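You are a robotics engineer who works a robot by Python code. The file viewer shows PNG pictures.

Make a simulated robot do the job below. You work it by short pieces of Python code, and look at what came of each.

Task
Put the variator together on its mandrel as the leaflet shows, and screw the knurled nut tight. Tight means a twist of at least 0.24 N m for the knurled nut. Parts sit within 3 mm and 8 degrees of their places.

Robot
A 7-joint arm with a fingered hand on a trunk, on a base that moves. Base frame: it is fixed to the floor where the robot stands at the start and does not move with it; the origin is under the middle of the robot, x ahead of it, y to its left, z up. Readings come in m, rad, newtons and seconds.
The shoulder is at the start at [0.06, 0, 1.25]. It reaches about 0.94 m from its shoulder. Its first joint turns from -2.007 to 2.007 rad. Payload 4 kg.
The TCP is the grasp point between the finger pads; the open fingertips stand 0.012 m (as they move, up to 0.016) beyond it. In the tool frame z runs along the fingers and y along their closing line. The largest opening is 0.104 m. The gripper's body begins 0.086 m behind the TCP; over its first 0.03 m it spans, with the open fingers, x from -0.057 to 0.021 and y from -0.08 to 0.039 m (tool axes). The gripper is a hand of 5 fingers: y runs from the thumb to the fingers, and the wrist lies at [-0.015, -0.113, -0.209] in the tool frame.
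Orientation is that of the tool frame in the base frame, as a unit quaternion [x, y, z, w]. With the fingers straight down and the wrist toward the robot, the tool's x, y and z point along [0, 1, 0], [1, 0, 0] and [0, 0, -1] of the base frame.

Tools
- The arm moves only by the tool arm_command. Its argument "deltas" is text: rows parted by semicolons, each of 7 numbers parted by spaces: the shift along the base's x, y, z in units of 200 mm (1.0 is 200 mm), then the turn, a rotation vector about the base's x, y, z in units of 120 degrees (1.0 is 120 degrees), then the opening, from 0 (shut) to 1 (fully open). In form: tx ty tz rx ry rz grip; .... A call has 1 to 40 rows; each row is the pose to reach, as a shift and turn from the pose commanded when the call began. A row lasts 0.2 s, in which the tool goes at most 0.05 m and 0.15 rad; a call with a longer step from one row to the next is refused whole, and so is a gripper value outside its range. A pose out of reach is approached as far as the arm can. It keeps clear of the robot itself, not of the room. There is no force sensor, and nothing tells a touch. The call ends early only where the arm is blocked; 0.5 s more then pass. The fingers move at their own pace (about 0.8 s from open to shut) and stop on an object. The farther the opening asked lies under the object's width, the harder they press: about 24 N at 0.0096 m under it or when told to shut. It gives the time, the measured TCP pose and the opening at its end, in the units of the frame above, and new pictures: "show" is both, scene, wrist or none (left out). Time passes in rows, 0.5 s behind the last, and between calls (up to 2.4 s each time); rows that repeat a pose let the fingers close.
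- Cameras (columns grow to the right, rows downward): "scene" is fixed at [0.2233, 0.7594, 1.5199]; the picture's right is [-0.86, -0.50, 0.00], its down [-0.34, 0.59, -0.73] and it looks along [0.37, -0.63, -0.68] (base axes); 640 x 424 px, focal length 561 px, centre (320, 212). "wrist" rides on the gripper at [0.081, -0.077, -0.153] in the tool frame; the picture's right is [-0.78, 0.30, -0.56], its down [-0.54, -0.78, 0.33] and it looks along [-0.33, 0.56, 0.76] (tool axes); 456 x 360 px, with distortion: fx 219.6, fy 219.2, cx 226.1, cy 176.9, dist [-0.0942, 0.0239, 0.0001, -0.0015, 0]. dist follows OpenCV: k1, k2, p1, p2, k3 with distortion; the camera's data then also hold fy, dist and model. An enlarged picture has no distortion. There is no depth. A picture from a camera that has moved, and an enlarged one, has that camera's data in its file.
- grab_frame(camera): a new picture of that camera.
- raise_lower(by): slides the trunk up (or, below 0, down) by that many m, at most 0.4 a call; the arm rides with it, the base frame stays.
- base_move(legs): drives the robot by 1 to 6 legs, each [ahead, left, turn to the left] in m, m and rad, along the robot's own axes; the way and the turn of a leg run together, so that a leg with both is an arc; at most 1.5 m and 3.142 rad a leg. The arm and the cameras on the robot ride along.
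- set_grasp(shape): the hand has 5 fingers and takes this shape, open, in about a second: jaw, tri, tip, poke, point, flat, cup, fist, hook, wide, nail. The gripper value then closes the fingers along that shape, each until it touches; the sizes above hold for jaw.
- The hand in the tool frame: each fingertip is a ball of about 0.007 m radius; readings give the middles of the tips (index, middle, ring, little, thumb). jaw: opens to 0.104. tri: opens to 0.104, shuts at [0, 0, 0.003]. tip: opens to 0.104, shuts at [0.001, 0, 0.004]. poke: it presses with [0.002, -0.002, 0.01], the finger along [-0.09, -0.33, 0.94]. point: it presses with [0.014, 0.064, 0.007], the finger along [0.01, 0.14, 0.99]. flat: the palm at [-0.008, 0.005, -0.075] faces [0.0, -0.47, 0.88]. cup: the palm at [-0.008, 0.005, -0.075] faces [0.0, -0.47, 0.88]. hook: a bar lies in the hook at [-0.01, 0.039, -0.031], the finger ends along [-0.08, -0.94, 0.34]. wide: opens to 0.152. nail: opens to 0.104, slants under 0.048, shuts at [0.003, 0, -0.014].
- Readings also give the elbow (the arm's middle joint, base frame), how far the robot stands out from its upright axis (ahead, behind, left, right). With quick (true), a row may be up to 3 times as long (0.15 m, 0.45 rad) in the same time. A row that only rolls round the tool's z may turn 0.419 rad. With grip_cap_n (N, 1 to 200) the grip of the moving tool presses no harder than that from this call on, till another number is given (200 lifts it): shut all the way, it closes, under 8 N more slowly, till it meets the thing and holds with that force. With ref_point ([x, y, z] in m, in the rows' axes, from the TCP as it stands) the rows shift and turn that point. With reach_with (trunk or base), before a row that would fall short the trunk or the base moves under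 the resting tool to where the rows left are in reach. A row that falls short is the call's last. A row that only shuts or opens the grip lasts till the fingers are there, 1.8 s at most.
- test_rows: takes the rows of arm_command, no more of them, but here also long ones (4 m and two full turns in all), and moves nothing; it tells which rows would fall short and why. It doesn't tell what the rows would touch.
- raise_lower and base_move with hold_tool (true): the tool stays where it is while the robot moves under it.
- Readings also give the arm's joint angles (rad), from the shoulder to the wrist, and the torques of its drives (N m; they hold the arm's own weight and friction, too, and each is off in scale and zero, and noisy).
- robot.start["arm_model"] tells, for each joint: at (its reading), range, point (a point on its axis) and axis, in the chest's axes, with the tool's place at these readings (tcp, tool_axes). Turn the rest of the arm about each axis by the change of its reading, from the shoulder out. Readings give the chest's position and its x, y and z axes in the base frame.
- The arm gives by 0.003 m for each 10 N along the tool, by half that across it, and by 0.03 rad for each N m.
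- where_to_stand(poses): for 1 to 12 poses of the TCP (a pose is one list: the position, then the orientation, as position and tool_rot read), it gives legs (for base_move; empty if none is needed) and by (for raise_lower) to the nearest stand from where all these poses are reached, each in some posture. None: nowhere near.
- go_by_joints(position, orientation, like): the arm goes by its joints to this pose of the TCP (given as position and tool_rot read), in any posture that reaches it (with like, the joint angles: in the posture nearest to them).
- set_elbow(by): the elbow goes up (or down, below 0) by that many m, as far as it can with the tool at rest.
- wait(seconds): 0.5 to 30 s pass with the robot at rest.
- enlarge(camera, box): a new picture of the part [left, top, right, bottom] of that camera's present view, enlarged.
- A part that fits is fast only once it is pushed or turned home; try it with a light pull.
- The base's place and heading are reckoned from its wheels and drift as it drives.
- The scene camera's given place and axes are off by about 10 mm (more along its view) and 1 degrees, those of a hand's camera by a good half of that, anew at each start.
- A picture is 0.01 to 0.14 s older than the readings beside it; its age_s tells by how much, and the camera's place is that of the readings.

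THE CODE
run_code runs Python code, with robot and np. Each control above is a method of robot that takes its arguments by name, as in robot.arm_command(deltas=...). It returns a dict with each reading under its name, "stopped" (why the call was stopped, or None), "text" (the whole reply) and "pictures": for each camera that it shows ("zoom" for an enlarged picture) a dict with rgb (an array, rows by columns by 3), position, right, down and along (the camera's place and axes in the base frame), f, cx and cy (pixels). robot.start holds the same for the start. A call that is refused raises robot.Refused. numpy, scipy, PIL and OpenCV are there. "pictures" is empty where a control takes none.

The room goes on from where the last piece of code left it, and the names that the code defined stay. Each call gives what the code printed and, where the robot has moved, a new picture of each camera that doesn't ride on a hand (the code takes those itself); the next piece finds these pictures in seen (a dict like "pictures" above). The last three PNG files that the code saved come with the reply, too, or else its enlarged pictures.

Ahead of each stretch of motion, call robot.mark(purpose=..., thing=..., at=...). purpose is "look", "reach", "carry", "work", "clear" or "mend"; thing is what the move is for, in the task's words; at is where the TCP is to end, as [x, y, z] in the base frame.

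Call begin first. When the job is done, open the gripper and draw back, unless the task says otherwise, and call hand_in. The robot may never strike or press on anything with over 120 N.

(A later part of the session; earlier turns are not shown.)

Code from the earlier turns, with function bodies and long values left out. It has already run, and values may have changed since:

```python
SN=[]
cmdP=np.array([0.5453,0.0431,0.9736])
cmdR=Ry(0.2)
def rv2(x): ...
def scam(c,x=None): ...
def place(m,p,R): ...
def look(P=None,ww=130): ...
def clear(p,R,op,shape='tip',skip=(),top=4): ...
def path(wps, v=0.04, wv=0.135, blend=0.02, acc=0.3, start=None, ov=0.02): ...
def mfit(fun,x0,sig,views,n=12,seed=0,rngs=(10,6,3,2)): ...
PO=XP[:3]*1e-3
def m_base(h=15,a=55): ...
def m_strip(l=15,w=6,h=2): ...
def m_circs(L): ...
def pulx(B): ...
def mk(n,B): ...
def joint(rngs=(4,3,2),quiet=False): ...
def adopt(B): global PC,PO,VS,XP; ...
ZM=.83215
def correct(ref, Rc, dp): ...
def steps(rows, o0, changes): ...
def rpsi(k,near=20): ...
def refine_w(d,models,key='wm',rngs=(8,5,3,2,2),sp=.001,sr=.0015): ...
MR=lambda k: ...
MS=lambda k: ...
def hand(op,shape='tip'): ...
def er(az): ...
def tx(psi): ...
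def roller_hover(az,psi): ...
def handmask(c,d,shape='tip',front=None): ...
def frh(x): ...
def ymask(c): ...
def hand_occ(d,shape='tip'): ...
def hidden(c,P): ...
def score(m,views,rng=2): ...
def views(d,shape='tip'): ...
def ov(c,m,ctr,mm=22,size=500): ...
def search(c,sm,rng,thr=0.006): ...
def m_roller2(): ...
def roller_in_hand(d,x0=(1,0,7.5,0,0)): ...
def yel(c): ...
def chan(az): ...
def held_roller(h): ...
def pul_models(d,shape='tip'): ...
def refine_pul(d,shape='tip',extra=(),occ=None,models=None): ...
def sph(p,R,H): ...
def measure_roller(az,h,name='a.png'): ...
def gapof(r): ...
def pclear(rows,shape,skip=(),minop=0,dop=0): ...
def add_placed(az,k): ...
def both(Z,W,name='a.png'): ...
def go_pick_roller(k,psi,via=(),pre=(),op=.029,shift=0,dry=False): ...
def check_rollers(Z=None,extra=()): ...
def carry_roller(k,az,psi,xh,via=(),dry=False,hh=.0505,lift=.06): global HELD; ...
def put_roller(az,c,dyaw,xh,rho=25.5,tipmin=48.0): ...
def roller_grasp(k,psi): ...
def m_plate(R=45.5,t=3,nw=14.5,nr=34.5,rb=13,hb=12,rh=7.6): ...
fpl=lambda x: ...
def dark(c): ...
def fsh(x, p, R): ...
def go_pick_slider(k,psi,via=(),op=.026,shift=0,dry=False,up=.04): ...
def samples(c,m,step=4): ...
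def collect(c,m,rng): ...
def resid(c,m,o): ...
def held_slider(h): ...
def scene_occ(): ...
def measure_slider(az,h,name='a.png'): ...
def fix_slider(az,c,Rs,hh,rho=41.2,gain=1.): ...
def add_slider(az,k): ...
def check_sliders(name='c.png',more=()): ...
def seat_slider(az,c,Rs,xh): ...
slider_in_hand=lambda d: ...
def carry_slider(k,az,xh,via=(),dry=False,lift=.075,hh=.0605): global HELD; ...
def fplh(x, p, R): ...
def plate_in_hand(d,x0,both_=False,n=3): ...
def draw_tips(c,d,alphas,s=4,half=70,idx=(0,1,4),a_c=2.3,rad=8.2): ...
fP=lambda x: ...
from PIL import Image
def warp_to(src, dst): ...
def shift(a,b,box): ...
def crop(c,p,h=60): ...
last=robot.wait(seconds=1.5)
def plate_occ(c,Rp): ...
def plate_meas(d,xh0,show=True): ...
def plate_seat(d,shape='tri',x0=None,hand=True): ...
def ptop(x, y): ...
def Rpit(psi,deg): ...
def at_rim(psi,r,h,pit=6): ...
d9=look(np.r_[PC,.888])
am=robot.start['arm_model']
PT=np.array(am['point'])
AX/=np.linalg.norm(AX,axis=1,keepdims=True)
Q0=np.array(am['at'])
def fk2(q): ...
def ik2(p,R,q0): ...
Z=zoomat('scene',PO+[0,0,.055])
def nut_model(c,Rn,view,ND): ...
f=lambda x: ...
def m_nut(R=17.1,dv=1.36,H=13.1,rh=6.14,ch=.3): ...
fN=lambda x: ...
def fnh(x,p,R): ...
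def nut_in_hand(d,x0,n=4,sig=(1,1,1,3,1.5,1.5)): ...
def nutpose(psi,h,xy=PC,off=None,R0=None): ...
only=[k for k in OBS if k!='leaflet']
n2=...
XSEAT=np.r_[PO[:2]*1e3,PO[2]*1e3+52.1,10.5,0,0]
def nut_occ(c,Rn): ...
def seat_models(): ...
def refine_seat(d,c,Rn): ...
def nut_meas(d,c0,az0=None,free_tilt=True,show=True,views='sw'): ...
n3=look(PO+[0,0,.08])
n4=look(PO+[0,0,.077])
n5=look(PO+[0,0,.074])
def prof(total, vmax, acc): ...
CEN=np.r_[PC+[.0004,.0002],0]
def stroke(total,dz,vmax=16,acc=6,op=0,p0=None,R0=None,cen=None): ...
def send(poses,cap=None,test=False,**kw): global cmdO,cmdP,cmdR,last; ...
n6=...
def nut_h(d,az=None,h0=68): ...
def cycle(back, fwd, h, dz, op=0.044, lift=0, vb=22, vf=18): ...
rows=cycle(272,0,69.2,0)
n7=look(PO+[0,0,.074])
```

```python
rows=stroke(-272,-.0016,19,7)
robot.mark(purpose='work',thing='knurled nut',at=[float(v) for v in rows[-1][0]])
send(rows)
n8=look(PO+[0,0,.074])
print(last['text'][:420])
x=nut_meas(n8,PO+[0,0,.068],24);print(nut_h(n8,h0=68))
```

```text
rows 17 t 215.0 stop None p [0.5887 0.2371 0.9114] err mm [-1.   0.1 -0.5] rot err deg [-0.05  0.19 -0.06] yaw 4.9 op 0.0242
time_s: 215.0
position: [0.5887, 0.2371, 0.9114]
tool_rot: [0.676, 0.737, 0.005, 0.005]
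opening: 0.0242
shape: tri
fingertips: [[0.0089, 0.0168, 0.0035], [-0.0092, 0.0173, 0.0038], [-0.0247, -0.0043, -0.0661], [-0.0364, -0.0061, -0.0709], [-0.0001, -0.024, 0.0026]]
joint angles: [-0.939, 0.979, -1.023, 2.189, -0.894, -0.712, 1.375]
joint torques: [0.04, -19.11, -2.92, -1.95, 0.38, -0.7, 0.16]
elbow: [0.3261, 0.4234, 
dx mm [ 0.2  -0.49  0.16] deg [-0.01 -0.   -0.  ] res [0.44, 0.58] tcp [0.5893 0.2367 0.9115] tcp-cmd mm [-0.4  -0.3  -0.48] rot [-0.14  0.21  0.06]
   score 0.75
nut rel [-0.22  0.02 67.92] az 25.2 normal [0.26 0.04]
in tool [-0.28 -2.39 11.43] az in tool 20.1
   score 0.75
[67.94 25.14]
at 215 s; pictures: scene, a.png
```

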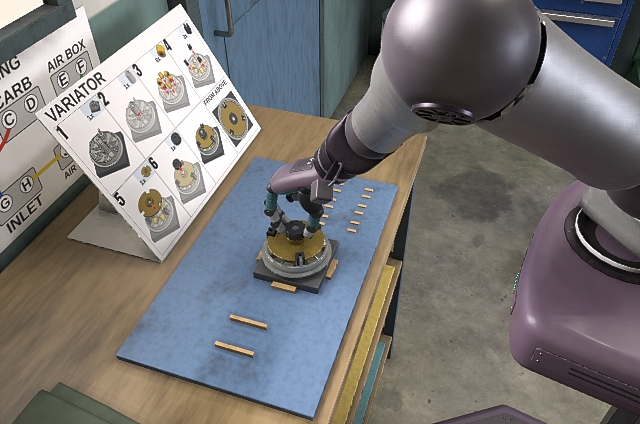

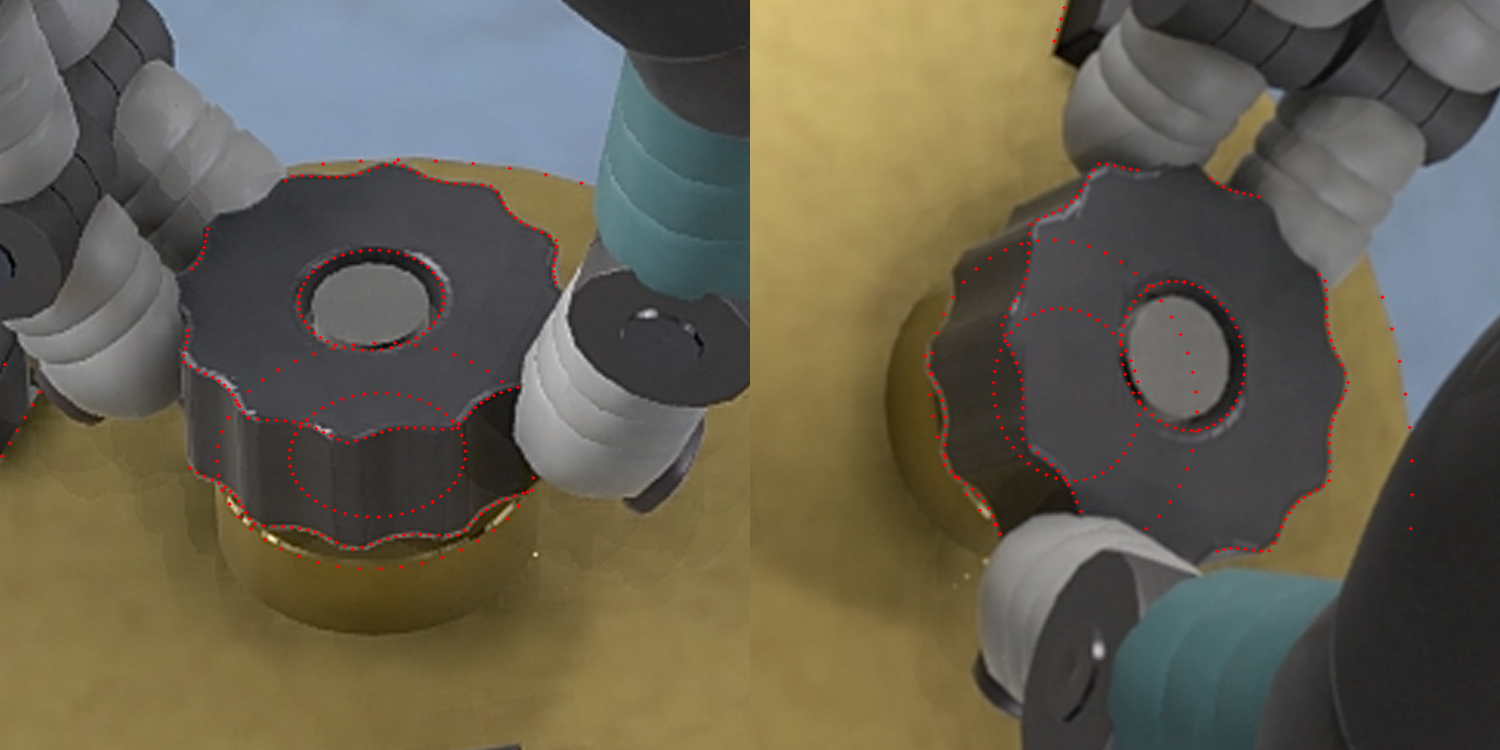

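```python
h=67.93
for k in range(2):
    rows=cycle(272,272,h,-.0014,vf=19)
    robot.mark(purpose='work',thing='knurled nut',at=[float(v) for v in rows[-1][0]])
    r=send(rows)
    n9=look(PO+[0,0,.072])
    print(last['text'][:420])
    x=nut_meas(n9,PO+[0,0,(h-1.3)*1e-3],25);hh=nut_h(n9,h0=h-1.3);print(hh)
    ok=abs(hh[0]-(h-1.3))<.4 and not r['stopped'];h=hh[0]
    if not ok:break
```

```text
rows 34 t 224.0 stop None p [0.5871 0.2365 0.91  ] err mm [-2.6 -0.5 -0.9] rot err deg [ 0.28  0.04 -0.38] yaw 4.6 op 0.0229
time_s: 224.0
position: [0.5871, 0.2365, 0.91]
tool_rot: [0.678, 0.735, 0.008, 0.004]
opening: 0.0229
shape: tri
fingertips: [[0.0102, 0.017, 0.005], [-0.0092, 0.0173, 0.0038], [-0.0248, -0.0046, -0.065], [-0.0365, -0.006, -0.07], [-0.0003, -0.0225, 0.0035]]
joint angles: [-0.915, 0.951, -0.991, 2.192, -0.881, -0.689, 1.344]
joint torques: [-0.1, -18.17, -3.35, -1.69, 0.24, -0.29, 0.1]
elbow: [0.3278, 0.4158, 1.3653]
dx mm [ 0.75 -0.38 -0.27] deg [-0.01 -0.   -0.  ] res [0.47, 0.53] tcp [0.5888 0.2369 0.9099] tcp-cmd mm [-0.92 -0.15 -0.96] rot [ 0.24  0.17 -0.31]
   score 0.76
nut rel [ 0.05 -0.28 66.29] az 25.5 normal [0.21 0.27]
in tool [-0.88 -1.65 11.52] az in tool 20.8
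   score 0.76
[66.63 25.71]
rows 34 t 233.2 stop None p [0.588  0.2359 0.9085] err mm [-1.7 -1.1 -1.1] rot err deg [0.11 0.19 0.03] yaw 5.0 op 0.0238
time_s: 233.2
position: [0.588, 0.2359, 0.9085]
tool_rot: [0.675, 0.737, 0.006, 0.004]
opening: 0.0238
shape: tri
fingertips: [[0.0084, 0.0175, 0.0035], [-0.0086, 0.0181, 0.0035], [-0.0257, -0.0038, -0.0656], [-0.0365, -0.006, -0.07], [-0.0003, -0.0225, 0.0035]]
joint angles: [-0.915, 0.956, -0.991, 2.189, -0.881, -0.693, 1.34]
joint torques: [-0.4, -19.79, -3.39, -2.1, 0.62, -0.41, 0.16]
elbow: [0.3282, 0.4152, 1.36
dx mm [-0.56 -0.03  0.25] deg [-0.01  0.02 -0.  ] res [0.49, 0.5] tcp [0.589  0.2367 0.9091] tcp-cmd mm [-0.77 -0.35 -0.51] rot [0.07 0.17 0.01]
   score 0.73
nut rel [-0.06 -0.06 65.24] az 25.1 normal [0.07 0.02]
in tool [-0.4  -1.89 11.73] az in tool 20.0
   score 0.75
[65.31 25.02]
at 233 s; pictures: scene, a.png
```

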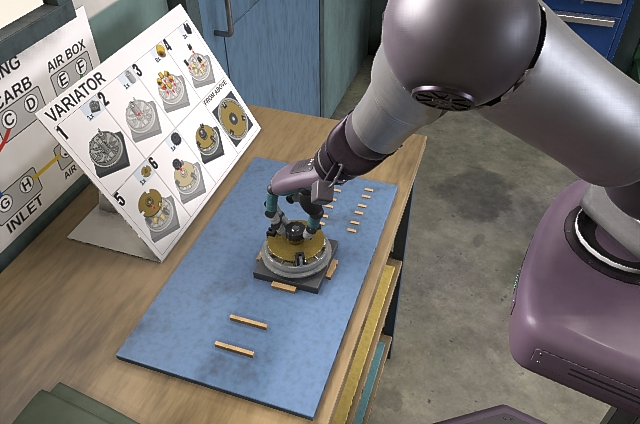

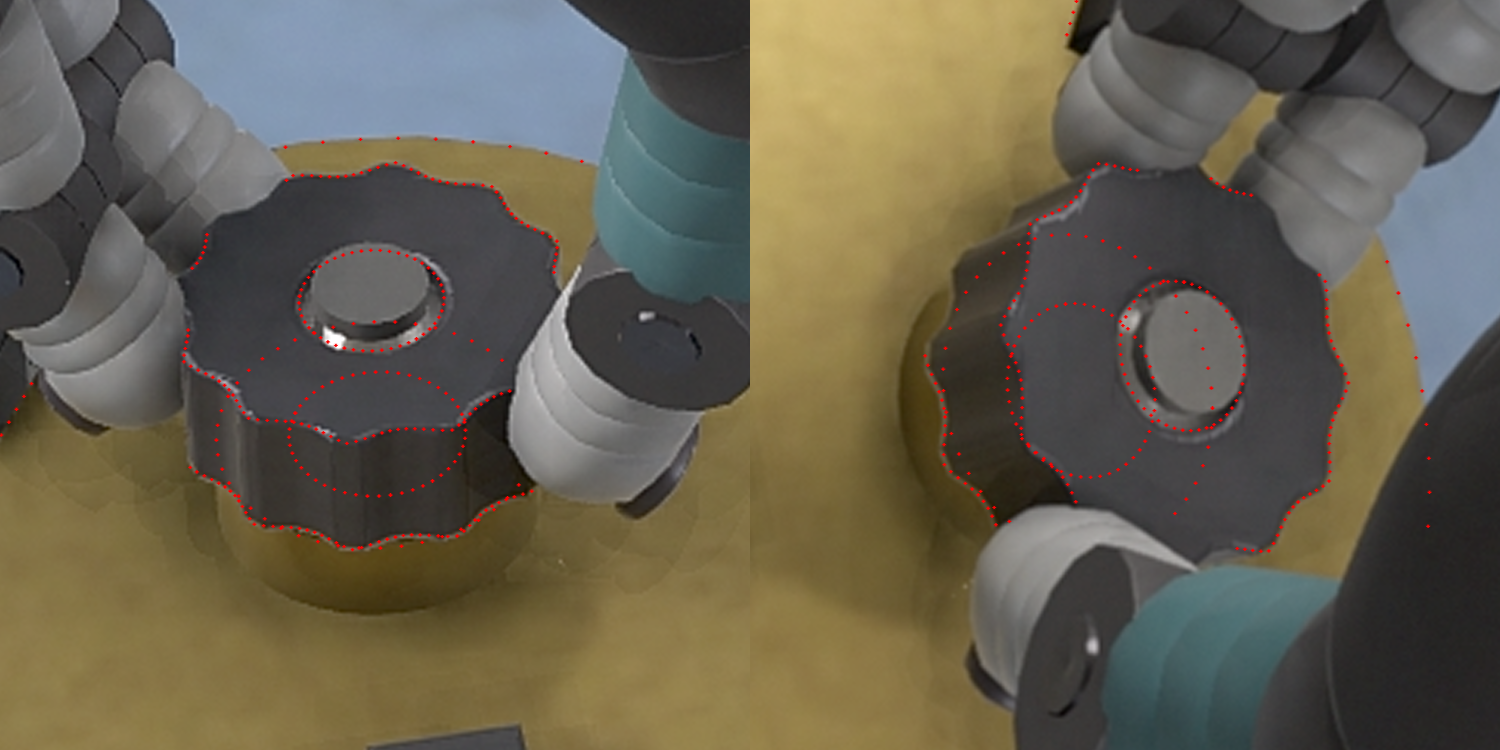

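```python
rows=cycle(272,272,65.3,-.0014,vf=19)
robot.mark(purpose='work',thing='knurled nut',at=[float(v) for v in rows[-1][0]])
r=send(rows)
n10=look(PO+[0,0,.070])
print(last['text'][:420])
x=nut_meas(n10,PO+[0,0,.064],25);hh=nut_h(n10,h0=64);print(hh)
# boss top from the earlier clear view
s=scam(n2['sz']);s['occ']=np.r_[hand_occ(n2,'tri'),nut_occ(PO+[0,0,.0866],np.eye(3)),scene_occ()[-3:]]
Zc=d9['sz'];s9=scam(Z);s9['occ']=scene_occ()[-3:]
fb=lambda x:place(m_circs([(x[1],x[0])]),PO,np.eye(3))
print('boss top, r',mfit(fb,[62.4,13.8],[.6,.3],[s9],n=4,rngs=(4,3,2)).round(2))
```

```text
rows 34 t 242.4 stop None p [0.5886 0.2367 0.9074] err mm [-1.1 -0.3 -0.9] rot err deg [-0.06  0.35 -0.06] yaw 4.9 op 0.0244
time_s: 242.4
position: [0.5886, 0.2367, 0.9074]
tool_rot: [0.676, 0.737, 0.004, 0.004]
opening: 0.0244
shape: tri
fingertips: [[0.0082, 0.0182, 0.0038], [-0.0098, 0.0176, 0.0032], [-0.0257, -0.0038, -0.0656], [-0.0372, -0.0053, -0.0701], [-0.0003, -0.0225, 0.0035]]
joint angles: [-0.909, 0.955, -0.979, 2.187, -0.874, -0.682, 1.333]
joint torques: [0.89, -19.31, -3.39, -3.64, 0.66, -0.04, 0.1]
elbow: [0.3342, 0.4158,
dx mm [-1.   -1.1  -0.41] deg [-0.02  0.01 -0.  ] res [0.5, 0.48] tcp [0.5887 0.2369 0.9079] tcp-cmd mm [-1.02 -0.09 -0.35] rot [-0.13  0.28 -0.07]
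   score 0.73
nut rel [ 0.15 -0.27 63.67] az 23.9 normal [0.2  0.25]
in tool [-0.87 -1.45 12.13] az in tool 18.9
   score 0.72
[64.06 23.98]
   score 0.75
boss top, r [62.89 14.04]
at 242 s; pictures: scene, a.png
```

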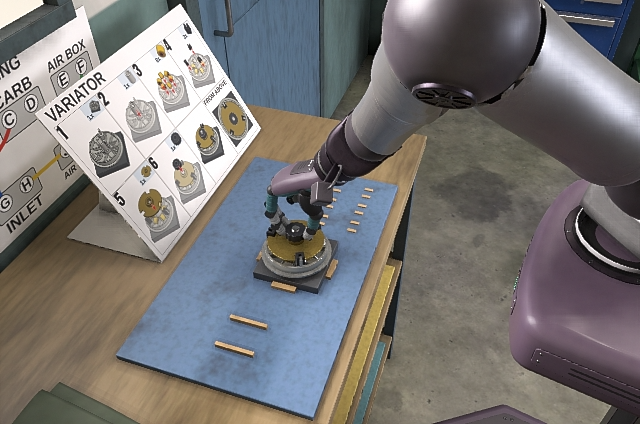

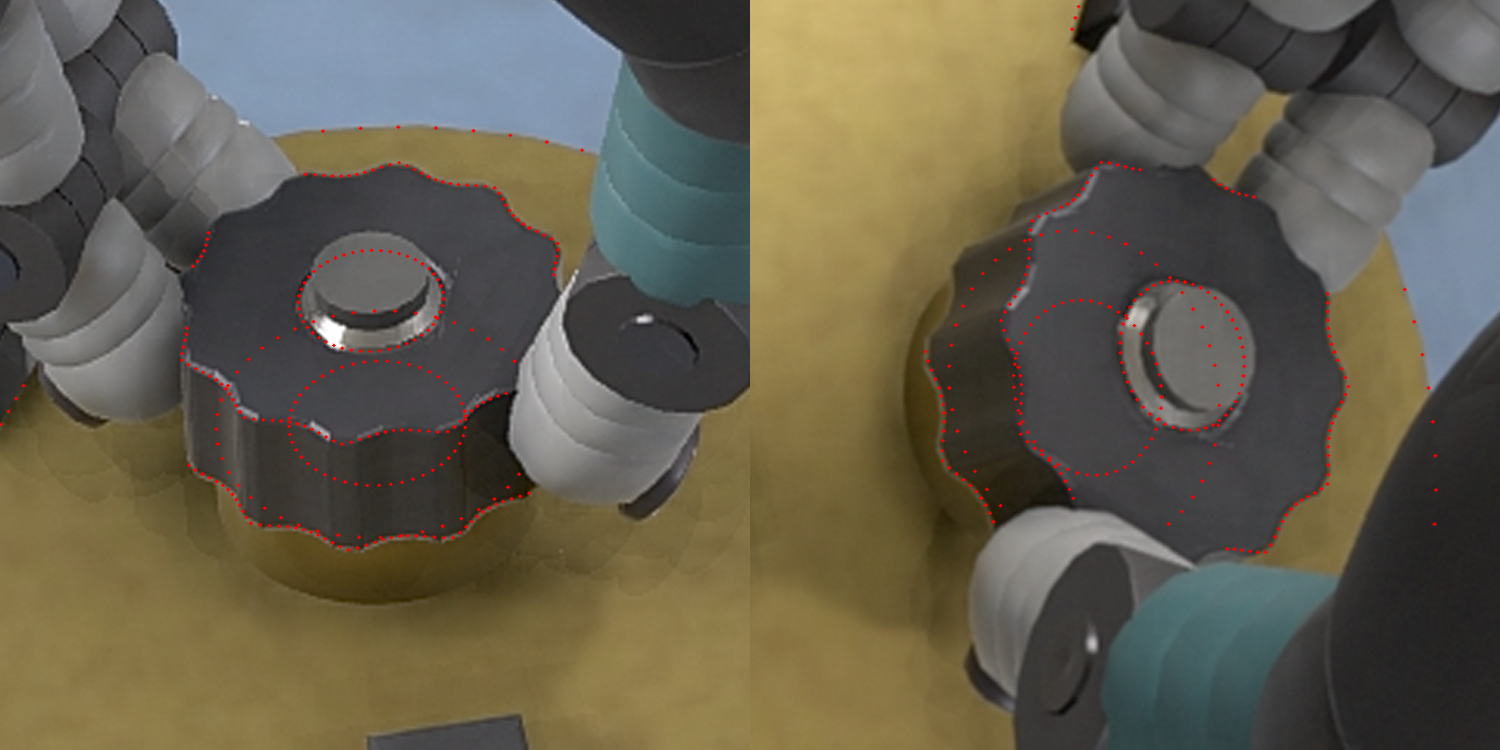

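```python
rows=cycle(272,180,64.2,-.0010,vf=16)
robot.mark(purpose='work',thing='knurled nut',at=[float(v) for v in rows[-1][0]])
r=send(rows,cap=200)
n11=look(PO+[0,0,.070])
print(last['text'][:420])
x=nut_meas(n11,PO+[0,0,.0631]);hh=nut_h(n11,h0=63.1);print(hh)
```

```text
rows 30 t 250.7 stop None p [0.5864 0.2389 0.9074] err mm [-0.7  0.5 -0.1] rot err deg [-0.08 -0.06 -0.23] yaw 96.8 op 0.021
time_s: 250.7
position: [0.5864, 0.2389, 0.9074]
tool_rot: [-0.059, 0.998, 0.008, 0.0]
opening: 0.021
shape: tri
fingertips: [[0.0091, 0.0163, 0.0045], [-0.0078, 0.017, 0.0036], [-0.0254, -0.005, -0.0651], [-0.0372, -0.0053, -0.0701], [-0.0003, -0.0225, 0.0035]]
joint angles: [-0.546, 1.157, -1.011, 1.688, -1.655, -1.597, 0.461]
joint torques: [0.4, -23.43, -3.68, -2.69, 0.51, -0.24, -0.05]
elbow: [0.4279, 0.3524, 1.
dx mm [ 0.18 -1.46  0.56] deg [-0.01  0.01  0.  ] res [0.39, 0.38] tcp [0.5869 0.2381 0.9072] tcp-cmd mm [-0.11 -0.21 -0.35] rot [-0.05 -0.11 -0.17]
   score 0.68
   score 0.68
   score 0.68
nut rel [-0.06  0.06 63.15] az 27.0 normal [-0.53 -0.48]
in tool [-0.09 -2.11 11.94] az in tool 20.2
   score 0.73
[63.03 26.82]
at 251 s; pictures: scene, a.png
```

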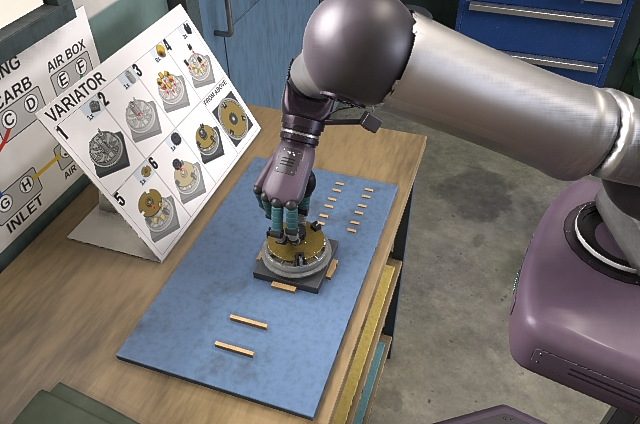

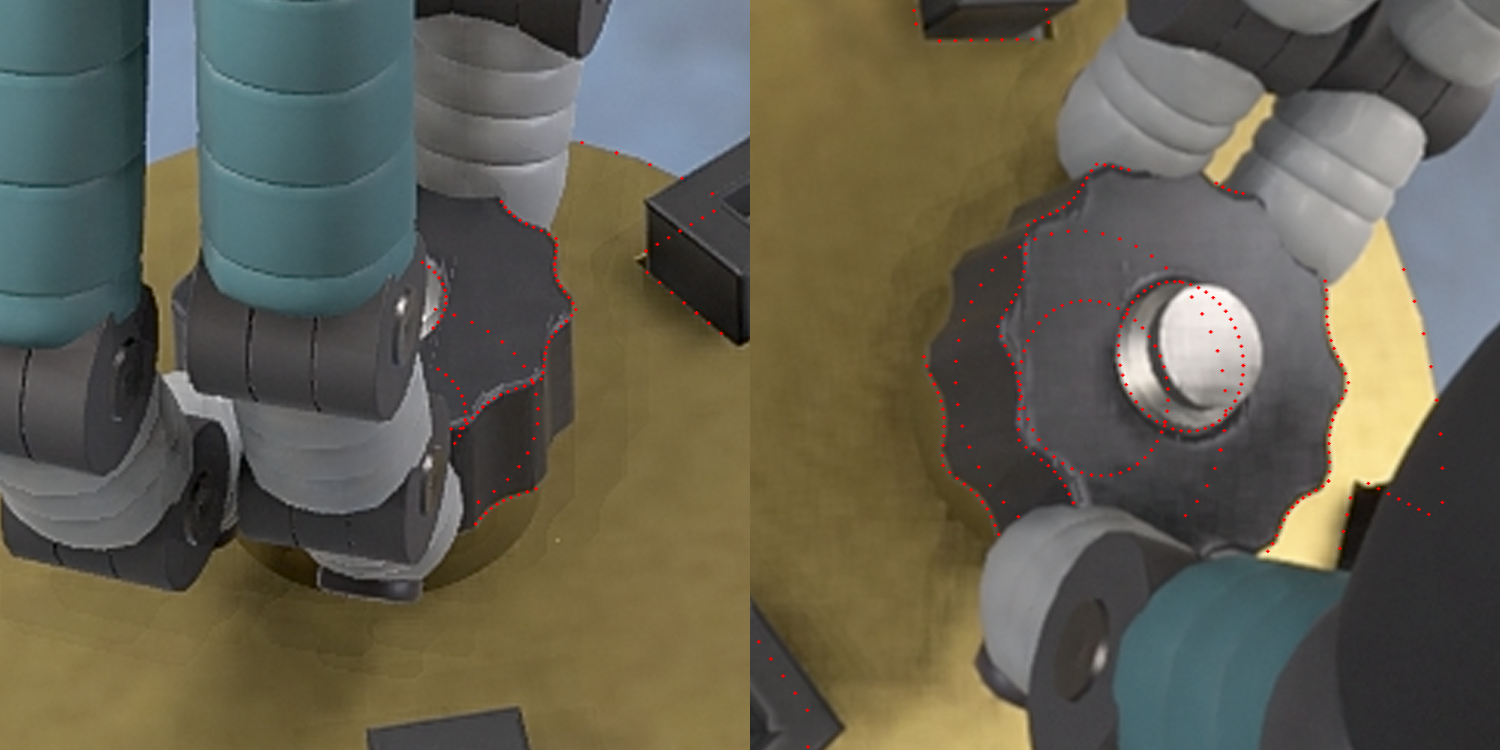

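```python
def wrench(r,ref=None):
    return np.array(r['joint torques'])
def step(a,dz,v=10,name=None):
    rows=stroke(-a,dz,v,5)
    robot.mark(purpose='work',thing='knurled nut',at=[float(v) for v in rows[-1][0]])
    send(rows)
    d=look(PO+[0,0,.070]);print('tips',(d['st']['tips'][[0,1,4]]*1e3).round(1).tolist(),'tau',d['st']['tau'])
    nut_meas(d,PO+[0,0,.0628]);print(nut_h(d,h0=62.8));return d
n12=step(45,-.0002)
```

```text
rows 6 t 252.5 stop None p [0.5878 0.2387 0.906 ] err mm [-0.8  0.4 -1.3] rot err deg [-0.07  0.24  0.55] yaw 52.5 op 0.0194
tips [[9.9, 15.1, 4.6], [-7.8, 18.2, 4.6], [-5.1, -22.6, 3.3]] tau [  1.61 -21.17  -4.6   -2.71   1.25   0.97   0.14]
dx mm [-0.02  0.87  1.11] deg [-0.  0.  0.] res [0.74, 0.27] tcp [0.5871 0.2389 0.9069] tcp-cmd mm [-1.58  0.65 -0.45] rot [-0.19  0.22  0.48]
   score 0.66
   score 0.66
   score 0.67
nut rel [ 0.23 -0.01 62.73] az 26.0 normal [-0.85  0.04]
in tool [-2.09 -2.01 12.06] az in tool 3.5
   score 0.68
[62.88 25.83]
at 253 s; pictures: scene, a.png
```

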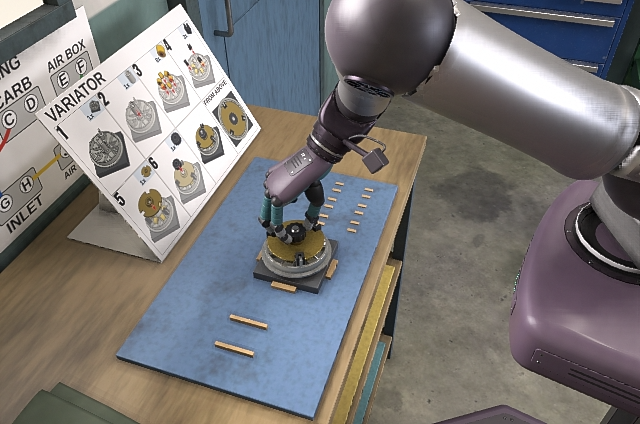

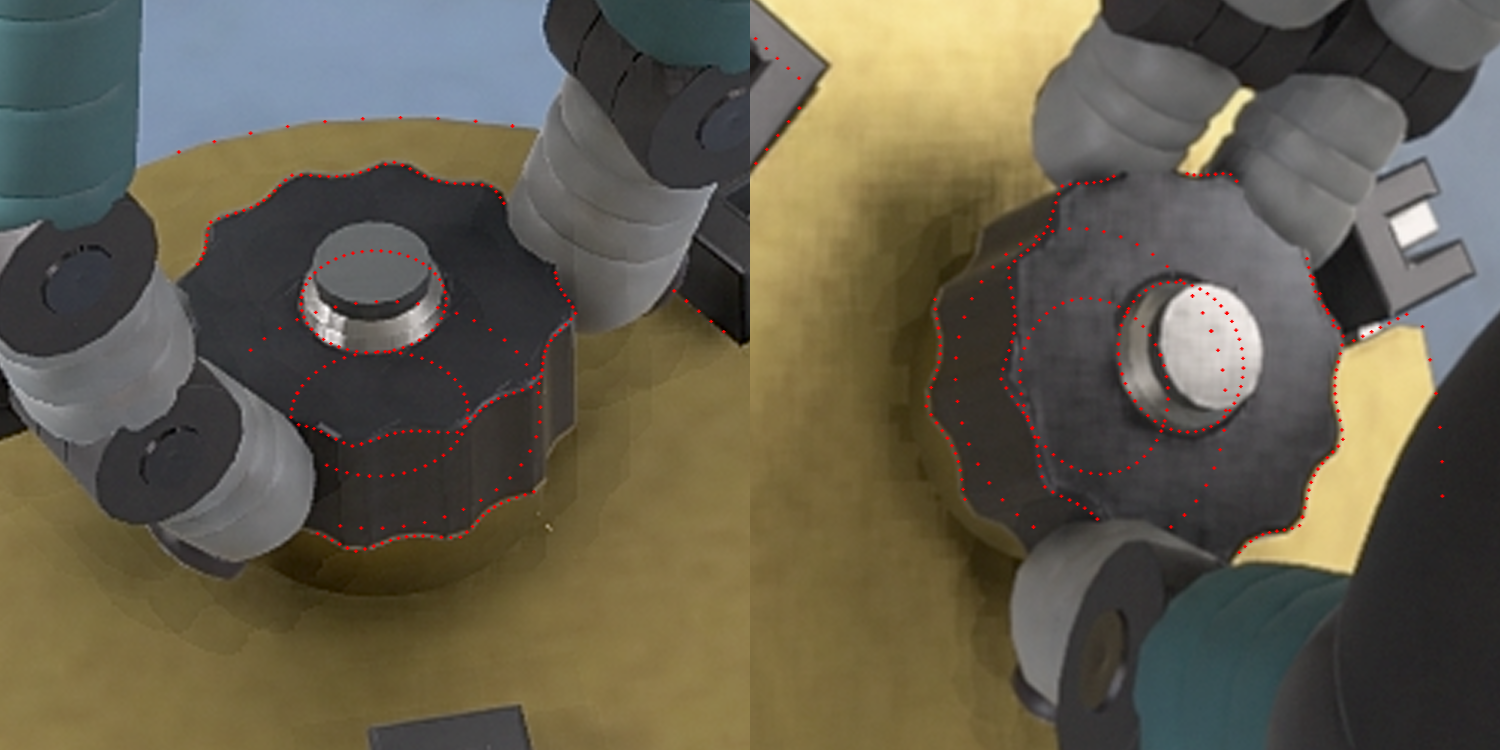

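```python
def frames(q):
    R=np.eye(3);t=np.zeros(3);pts=[];axs=[];Rs=[]
    for i in range(7):
        pts.append(R@PT[i]+t);axs.append(R@AX[i])
        Ri=rv2(AX[i]*(q[i]-Q0[i]));t=R@(PT[i]-Ri@PT[i])+t;R=R@Ri;Rs.append(R)
    return np.array(pts),np.array(axs),Rs,R@np.array(am['tcp'])+t
def feats(q,i):
    pts,axs,Rs,_=frames(q);return np.r_[[axs[i]@np.cross(Rs[k][:,j],[0,0,-1]) for k in range(i,7) for j in range(3)],1]
U={}
for s_ in SN[:-1]:U[round(s_['st']['t'],1)]=s_['st']
U=list(U.values());print(len(U))
CO=[];SD=[]
for i in range(7):
    A=np.array([feats(u['q'],i) for u in U]) if i else np.ones((len(U),1));y=np.array([u['tau'][i] for u in U]);w=np.ones(len(y))
    for _ in range(20):
        co=np.linalg.solve(A.T@(A*w[:,None])+1e-4*np.eye(A.shape[1]),A.T@(w*y));e=y-A@co;sd=1.48*np.median(abs(e));w=1/(1+(e/(2*sd))**2)
    CO.append(co);SD.append(sd)
SD=np.array(SD);print('sd',SD.round(3))
def resid_tau(st):return np.array([st['tau'][i]-(feats(st['q'],i) if i else np.ones(1))@CO[i] for i in range(7)])
def wrench(st,bias=0):
    pts,axs,Rs,tcp=frames(st['q']);c_=tcp+Rs[-1]@np.array(am['tool_axes']).T@np.array([-.001,-.002,.004])
    J=np.c_[np.cross(axs,c_-pts),axs];e=resid_tau(st)-bias
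    pr=np.array([30,30,30,.06,.06,3]);H=(J/SD[:,None]).T@(J/SD[:,None])+np.diag(1/pr**2)
    w=np.linalg.solve(H,(J/SD[:,None]).T@(e/SD));return w,np.sqrt(np.diag(np.linalg.inv(H))),e
for nm,dd in dict(n2=n2,n3=n3,n4=n4,n5=n5,n6=n6,n7=n7,n8=n8,n9=n9,n10=n10,n11=n11,n12=n12).items():
    w,sg,e=wrench(dd['st']);print(nm,'F',w[:3].round(1),'M',w[3:].round(2),'+-%.2f'%sg[5],'e',e.round(2))
```

```text
73
sd [0.319 0.512 0.169 0.281 0.058 0.123 0.047]
n2 F [-0.5 -0.4 -0.2] M [ 0.   -0.01  0.05] +-0.06 e [-0.01 -0.34  0.05  0.47 -0.1   0.04 -0.03]
n3 F [ 0.2 -0.   0. ] M [-0.01  0.01 -0.06] +-0.06 e [ 0.19  0.2  -0.02 -0.28 -0.   -0.03  0.06]
n4 F [-0.2 -0.   0. ] M [ 0.    0.01 -0.1 ] +-0.06 e [ 0.35  0.23  0.05 -0.06  0.03 -0.17  0.07]
n5 F [-1.9 -0.9 -5.5] M [ 0.03 -0.   -0.03] +-0.06 e [ 0.2   3.07  1.28  1.59  0.33 -0.03 -0.06]
n6 F [-0.6  1.5  0.4] M [-0.02  0.02 -0.06] +-0.06 e [-1.01 -0.23  0.44 -0.33 -0.04 -0.18  0.12]
n7 F [-0.1  0.6  1. ] M [-0.01 -0.01  0.  ] +-0.06 e [-0.45 -0.41 -0.19 -0.11  0.01  0.08  0.02]
n8 F [-1.6  1.5  1.2] M [ 0.02  0.01 -0.06] +-0.06 e [-0.22 -0.4   0.48  0.01 -0.11 -0.43  0.14]
n9 F [-1.   1.   2.4] M [-0.02 -0.   -0.13] +-0.06 e [-0.66 -1.06 -0.12 -0.05  0.15 -0.09  0.14]
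n10 F [ 3.6 -0.4 -2.7] M [-0.    0.04 -0.05] +-0.06 e [ 0.63 -0.54 -0.15 -1.62  0.19  0.28  0.08]
n11 F [ 2.  -0.8 -3.1] M [-0.03  0.   -0.04] +-0.06 e [ 0.14  0.16 -0.08 -0.19  0.15  0.88 -0.07]
n12 F [ 4.7 -3.  -4.7] M [-0.04  0.01 -0.46] +-0.06 e [ 1.35 -0.14 -1.19 -0.52  0.7   1.81  0.12]
at 253 s; pictures: none, as the robot has not moved
```

```python
n13=step(6,0,v=3)
w,sg,e=wrench(n13['st']);print('F',w[:3].round(1),'M',w[3:].round(2),'e',e.round(2))
Image.fromarray(n13['sz']['rgb']).resize((1280,848),Image.BICUBIC).save('b.png')
```

```text
rows 2 t 253.6 stop None p [0.5879 0.2447 0.9056] err mm [-0.9  6.5 -1.8] rot err deg [0.38 0.37 0.57] yaw 46.6 op 0.0188
tips [[7.1, 9.7, 2.2], [-9.0, 14.5, 3.6], [16.0, -3.2, -3.9]] tau [  6.05 -18.69  -7.7    0.3    0.21   2.76  -0.38]
dx mm [-0.28 -1.1  -0.99] deg [-0. -0. -0.] res [0.89, 0.55] tcp [0.5892 0.2453 0.9043] tcp-cmd mm [ 0.37  7.09 -3.05] rot [0.26 0.34 0.42]
   score 0.64
   score 0.67
   score 0.67
nut rel [-0.7   0.79 64.06] az 19.8 normal [1.22 0.52]
in tool [-3.91 -7.88  8.  ] az in tool 3.3
   score 0.70
[63.04 20.87]
F [  1.7 -12.9  -4.8] M [-0.02 -0.02 -0.21] e [ 5.79  2.07 -4.28  2.4  -0.36  3.55 -0.4 ]
at 254 s; pictures: scene, a.png, b.png
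```

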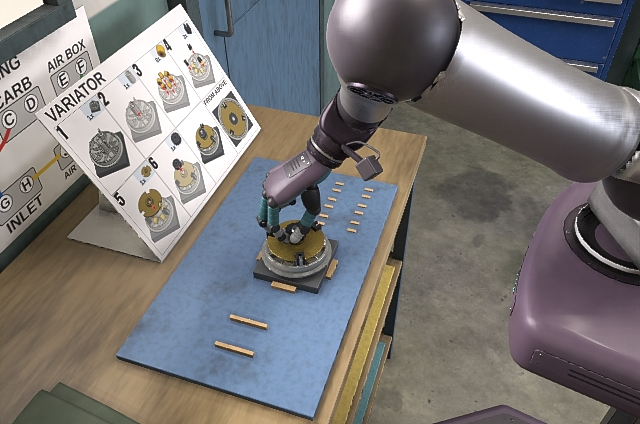

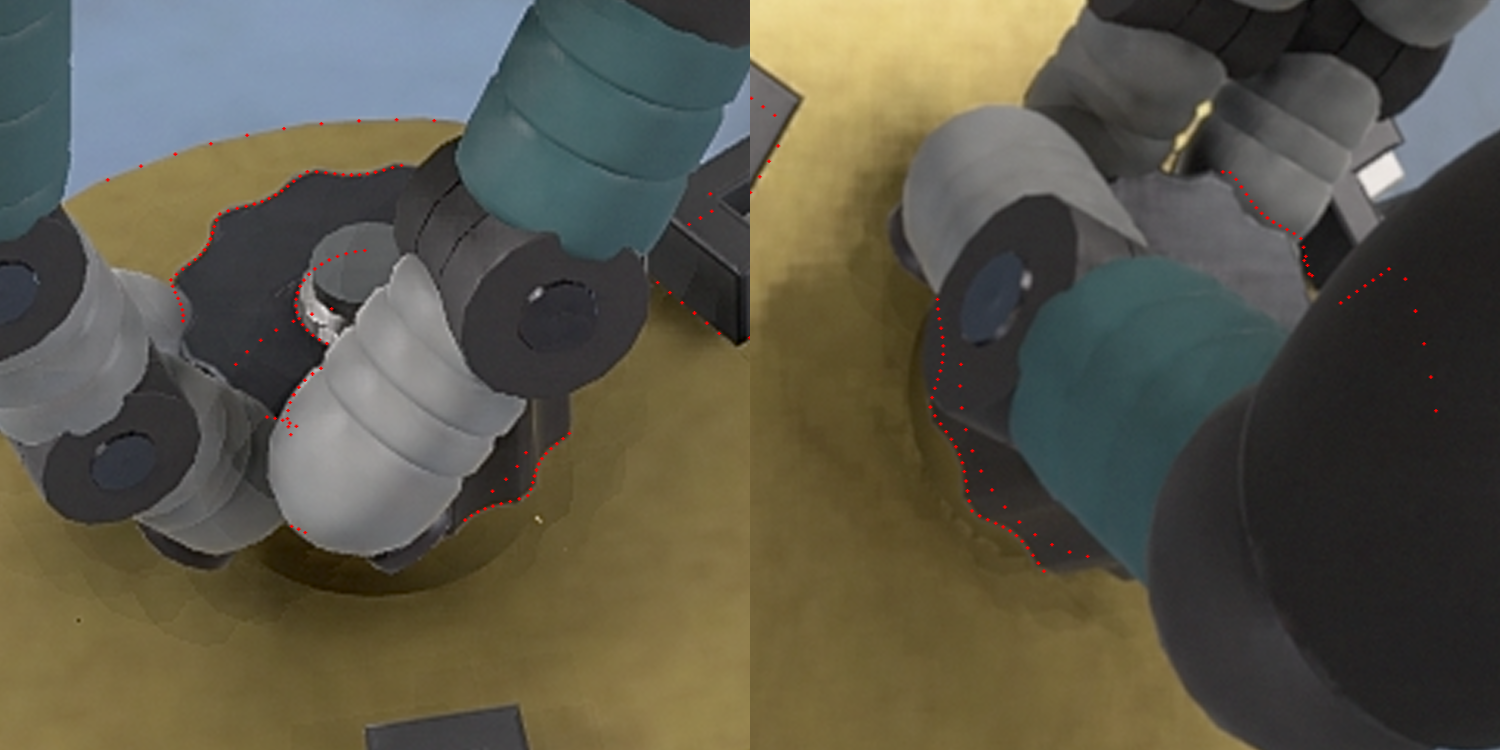

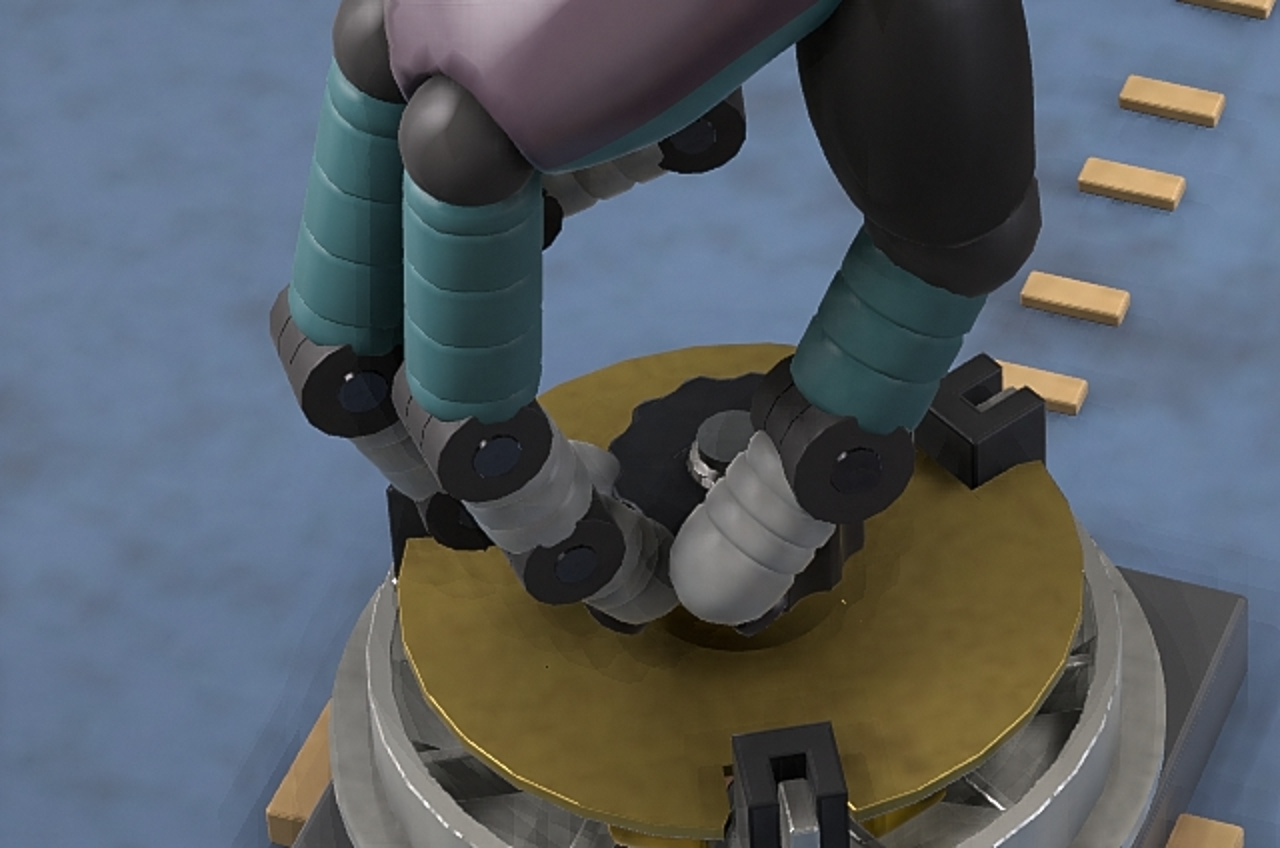

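```python
robot.mark(purpose='mend',thing='knurled nut',at=[float(v) for v in cmdP+[0,0,.005]])
p=cmdP+[0,0,.005]
send([(cmdP+[0,0,.004],cmdR,.044),(p,cmdR,.044),(p,cmdR,.044)])
n14=look(PO+[0,0,.070]);print('tips',(n14['st']['tips'][[0,1,4]]*1e3).round(1).tolist())
nut_meas(n14,PO+[0,0,.0628]);print(nut_h(n14,h0=62.8))
w,sg,e=wrench(n14['st']);print('F',w[:3].round(1),'M',w[3:].round(2),'e',e.round(2))
def wrench2(st,pm,bias=0):
    pts,axs,Rs,tcp=frames(st['q']);c_=tcp+Rs[-1]@np.array(am['tool_axes']).T@np.array([-.002,-.002,.004])
    J=np.c_[np.cross(axs,c_-pts),axs];e=resid_tau(st)-bias
    pr=np.array([30,30,30,pm,pm,3]);H=(J/SD[:,None]).T@(J/SD[:,None])+np.diag(1/pr**2)
    w=np.linalg.solve(H,(J/SD[:,None]).T@(e/SD));return w.round(2),np.sqrt(np.diag(np.linalg.inv(H)))[5].round(2)
for pm in(.06,.15,.3,1):print(pm,wrench2(n12['st'],pm))
Image.fromarray(n14['sz']['rgb']).resize((1280,848),Image.BICUBIC).save('b.png')
```

```text
rows 3 t 254.8 stop None p [0.5881 0.2378 0.9109] err mm [-0.7 -0.4 -1.4] rot err deg [-0.17  0.23 -0.3 ] yaw 45.7 op 0.0531
tips [[9.0, 29.1, 4.0], [-8.7, 29.2, 3.7], [-3.9, -38.6, 3.1]]
dx mm [ 0.34 -0.9  -0.14] deg [-0.01  0.01  0.  ] res [0.55, 0.28] tcp [0.5887 0.2379 0.9116] tcp-cmd mm [-0.11 -0.25 -0.71] rot [-0.28  0.05 -0.25]
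   score 0.71
   score 0.71
   score 0.71
nut rel [-0.52  0.08 63.92] az 21.4 normal [-0.72  0.02]
in tool [ 0.26 -2.71 15.61] az in tool 5.6
   score 0.71
[63.54 20.9 ]
F [-0.4  0.   1.3] M [-0.01 -0.02  0.05] e [-0.42 -0.54 -0.21  0.19  0.03 -0.09 -0.04]
0.06 (array([ 4.67, -2.97, -4.74, -0.04,  0.01, -0.46]), np.float64(0.06))
0.15 (array([ 4.67, -2.5 , -4.34, -0.21,  0.04, -0.51]), np.float64(0.09))
0.3 (array([ 4.42, -1.66, -3.64, -0.51,  0.04, -0.61]), np.float64(0.12))
1 (array([ 3.83, -0.52, -2.7 , -0.92, -0.02, -0.77]), np.float64(0.15))
at 255 s; pictures: scene, a.png, b.png
```

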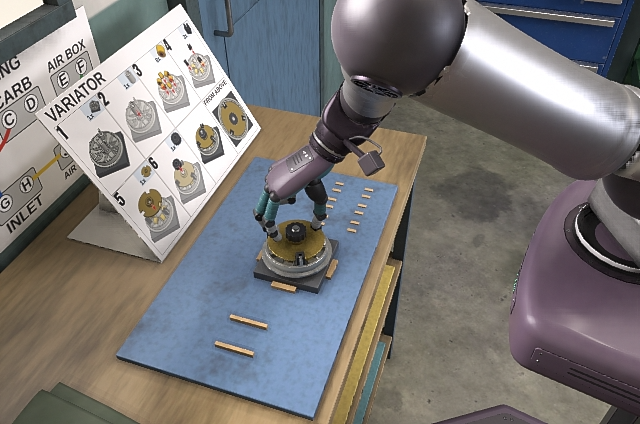

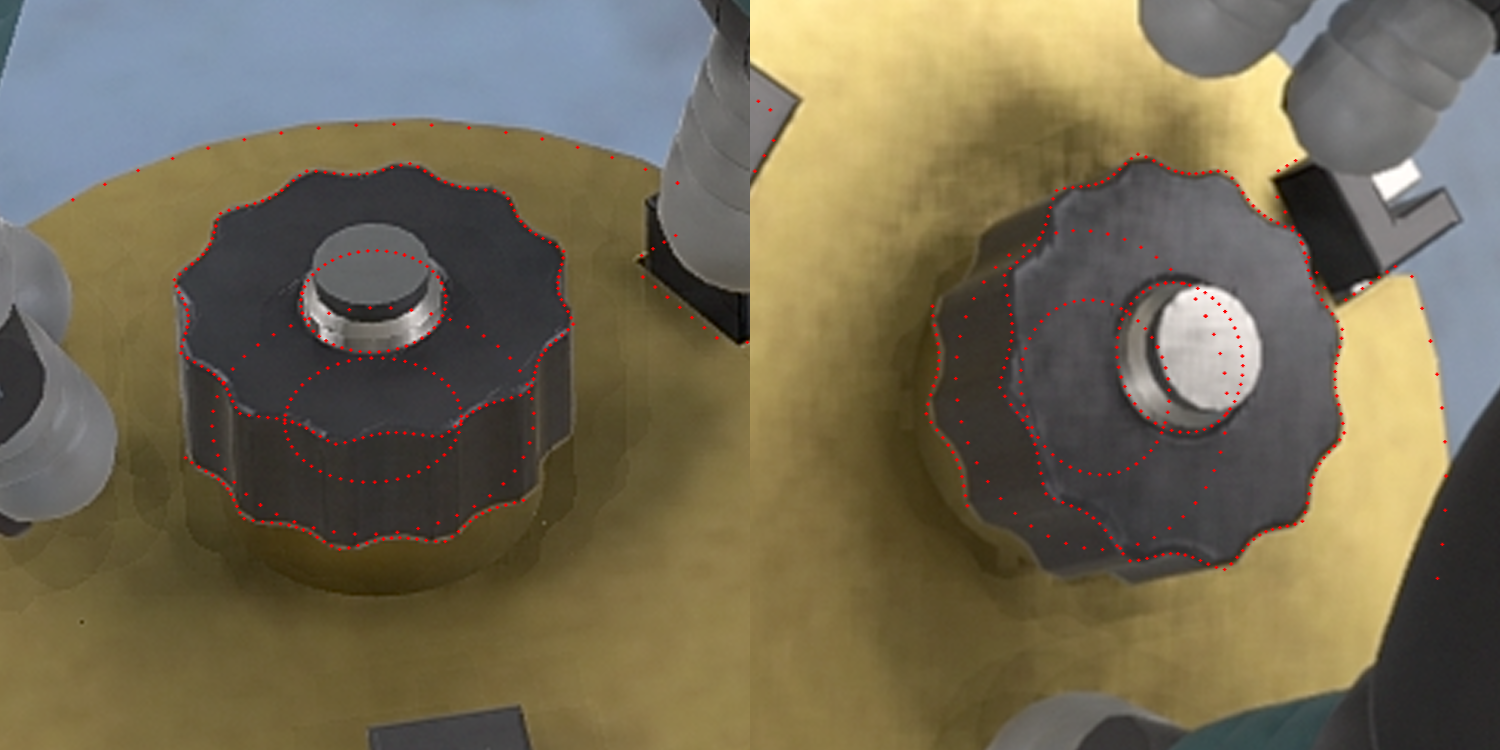

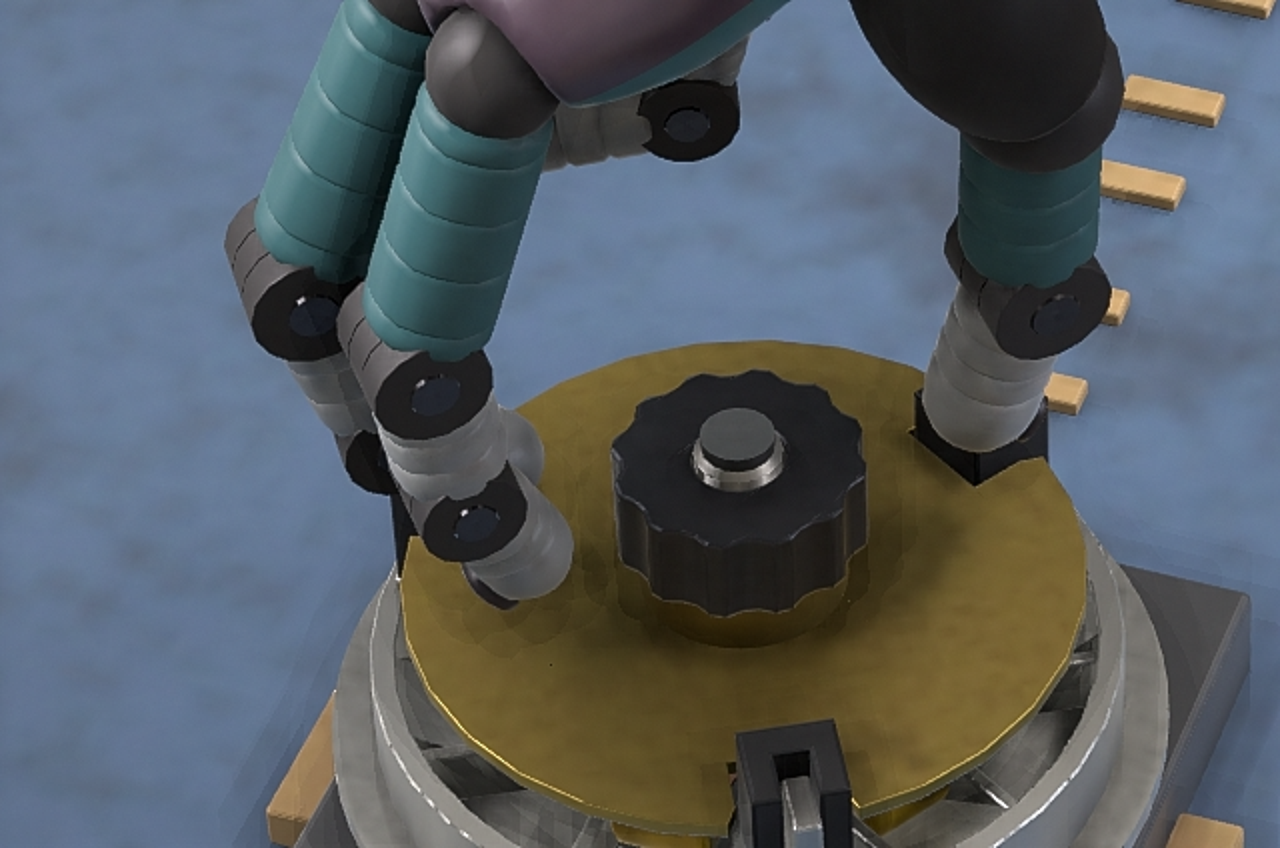

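```python
s=scam(n14['sz']);s['occ']=np.r_[hand_occ(n14,'tri'),nut_occ(PO+[0,0,.063],np.eye(3)),scene_occ()[6:]]
fq=lambda x:fP(np.r_[PO[:2]*1e3+x[:2],PO[2]*1e3+52.15,x[2],0,0])
xq=mfit(fq,[0,0,10.5],[.7,.7,.6],[s],n=5,rngs=(6,4,3,2));print('assembly shift',xq.round(2))
sh=np.r_[xq[:2]*1e-3,0]
p,R,_=stroke(19,0)[-1];p=p+sh;p[2]=ZM+.0741+.0007
CEN=CEN+sh
rows=path([(p,R,None,.003)],acc=.3);rows=steps(rows,.044,{0:.040});rows.append((p,R,0));print(len(rows))
robot.mark(purpose='mend',thing='knurled nut',at=[float(v) for v in p])
send(rows)
n15=look(PO+[0,0,.070]);print('tips',(n15['st']['tips'][[0,1,4]]*1e3).round(1).tolist())
PO0=PO.copy();PO=PO+sh;XSEAT[:2]=PO[:2]*1e3;XSEAT[3]=xq[2]
nut_meas(n15,PO+[0,0,.0628],21);print(nut_h(n15,h0=62.8))
for pm in(.06,.2):print(wrench2(n15['st'],pm))
```

```text
score 0.81
assembly shift [-0.17 -0.61 10.5 ]
7
rows 7 t 257.9 stop None p [0.5876 0.2384 0.9066] err mm [-0.4  0.6 -0.4] rot err deg [-0.23  0.28 -0.18] yaw 64.8 op 0.0261
tips [[9.5, 16.1, 4.0], [-9.7, 17.6, 3.1], [-0.3, -22.9, 2.8]]
dx mm [-0.24  0.79  0.4 ] deg [-0.01  0.    0.  ] res [0.73, 0.79] tcp [0.5874 0.2377 0.9066] tcp-cmd mm [-0.65 -0.07 -0.34] rot [-0.26  0.26 -0.07]
   score 0.66
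nut rel [ 0.13  0.25 63.12] az 21.8 normal [-0.8  -1.06]
in tool [-0.77 -1.89 11.39] az in tool 16.9
   score 0.66
[63.03 22.11]
(array([-0.05,  1.05,  1.32,  0.  , -0.01,  0.02]), np.float64(0.06))
(array([-0.3 ,  1.05,  1.32,  0.01, -0.07, -0.  ]), np.float64(0.1))
at 258 s; pictures: scene, a.png
```

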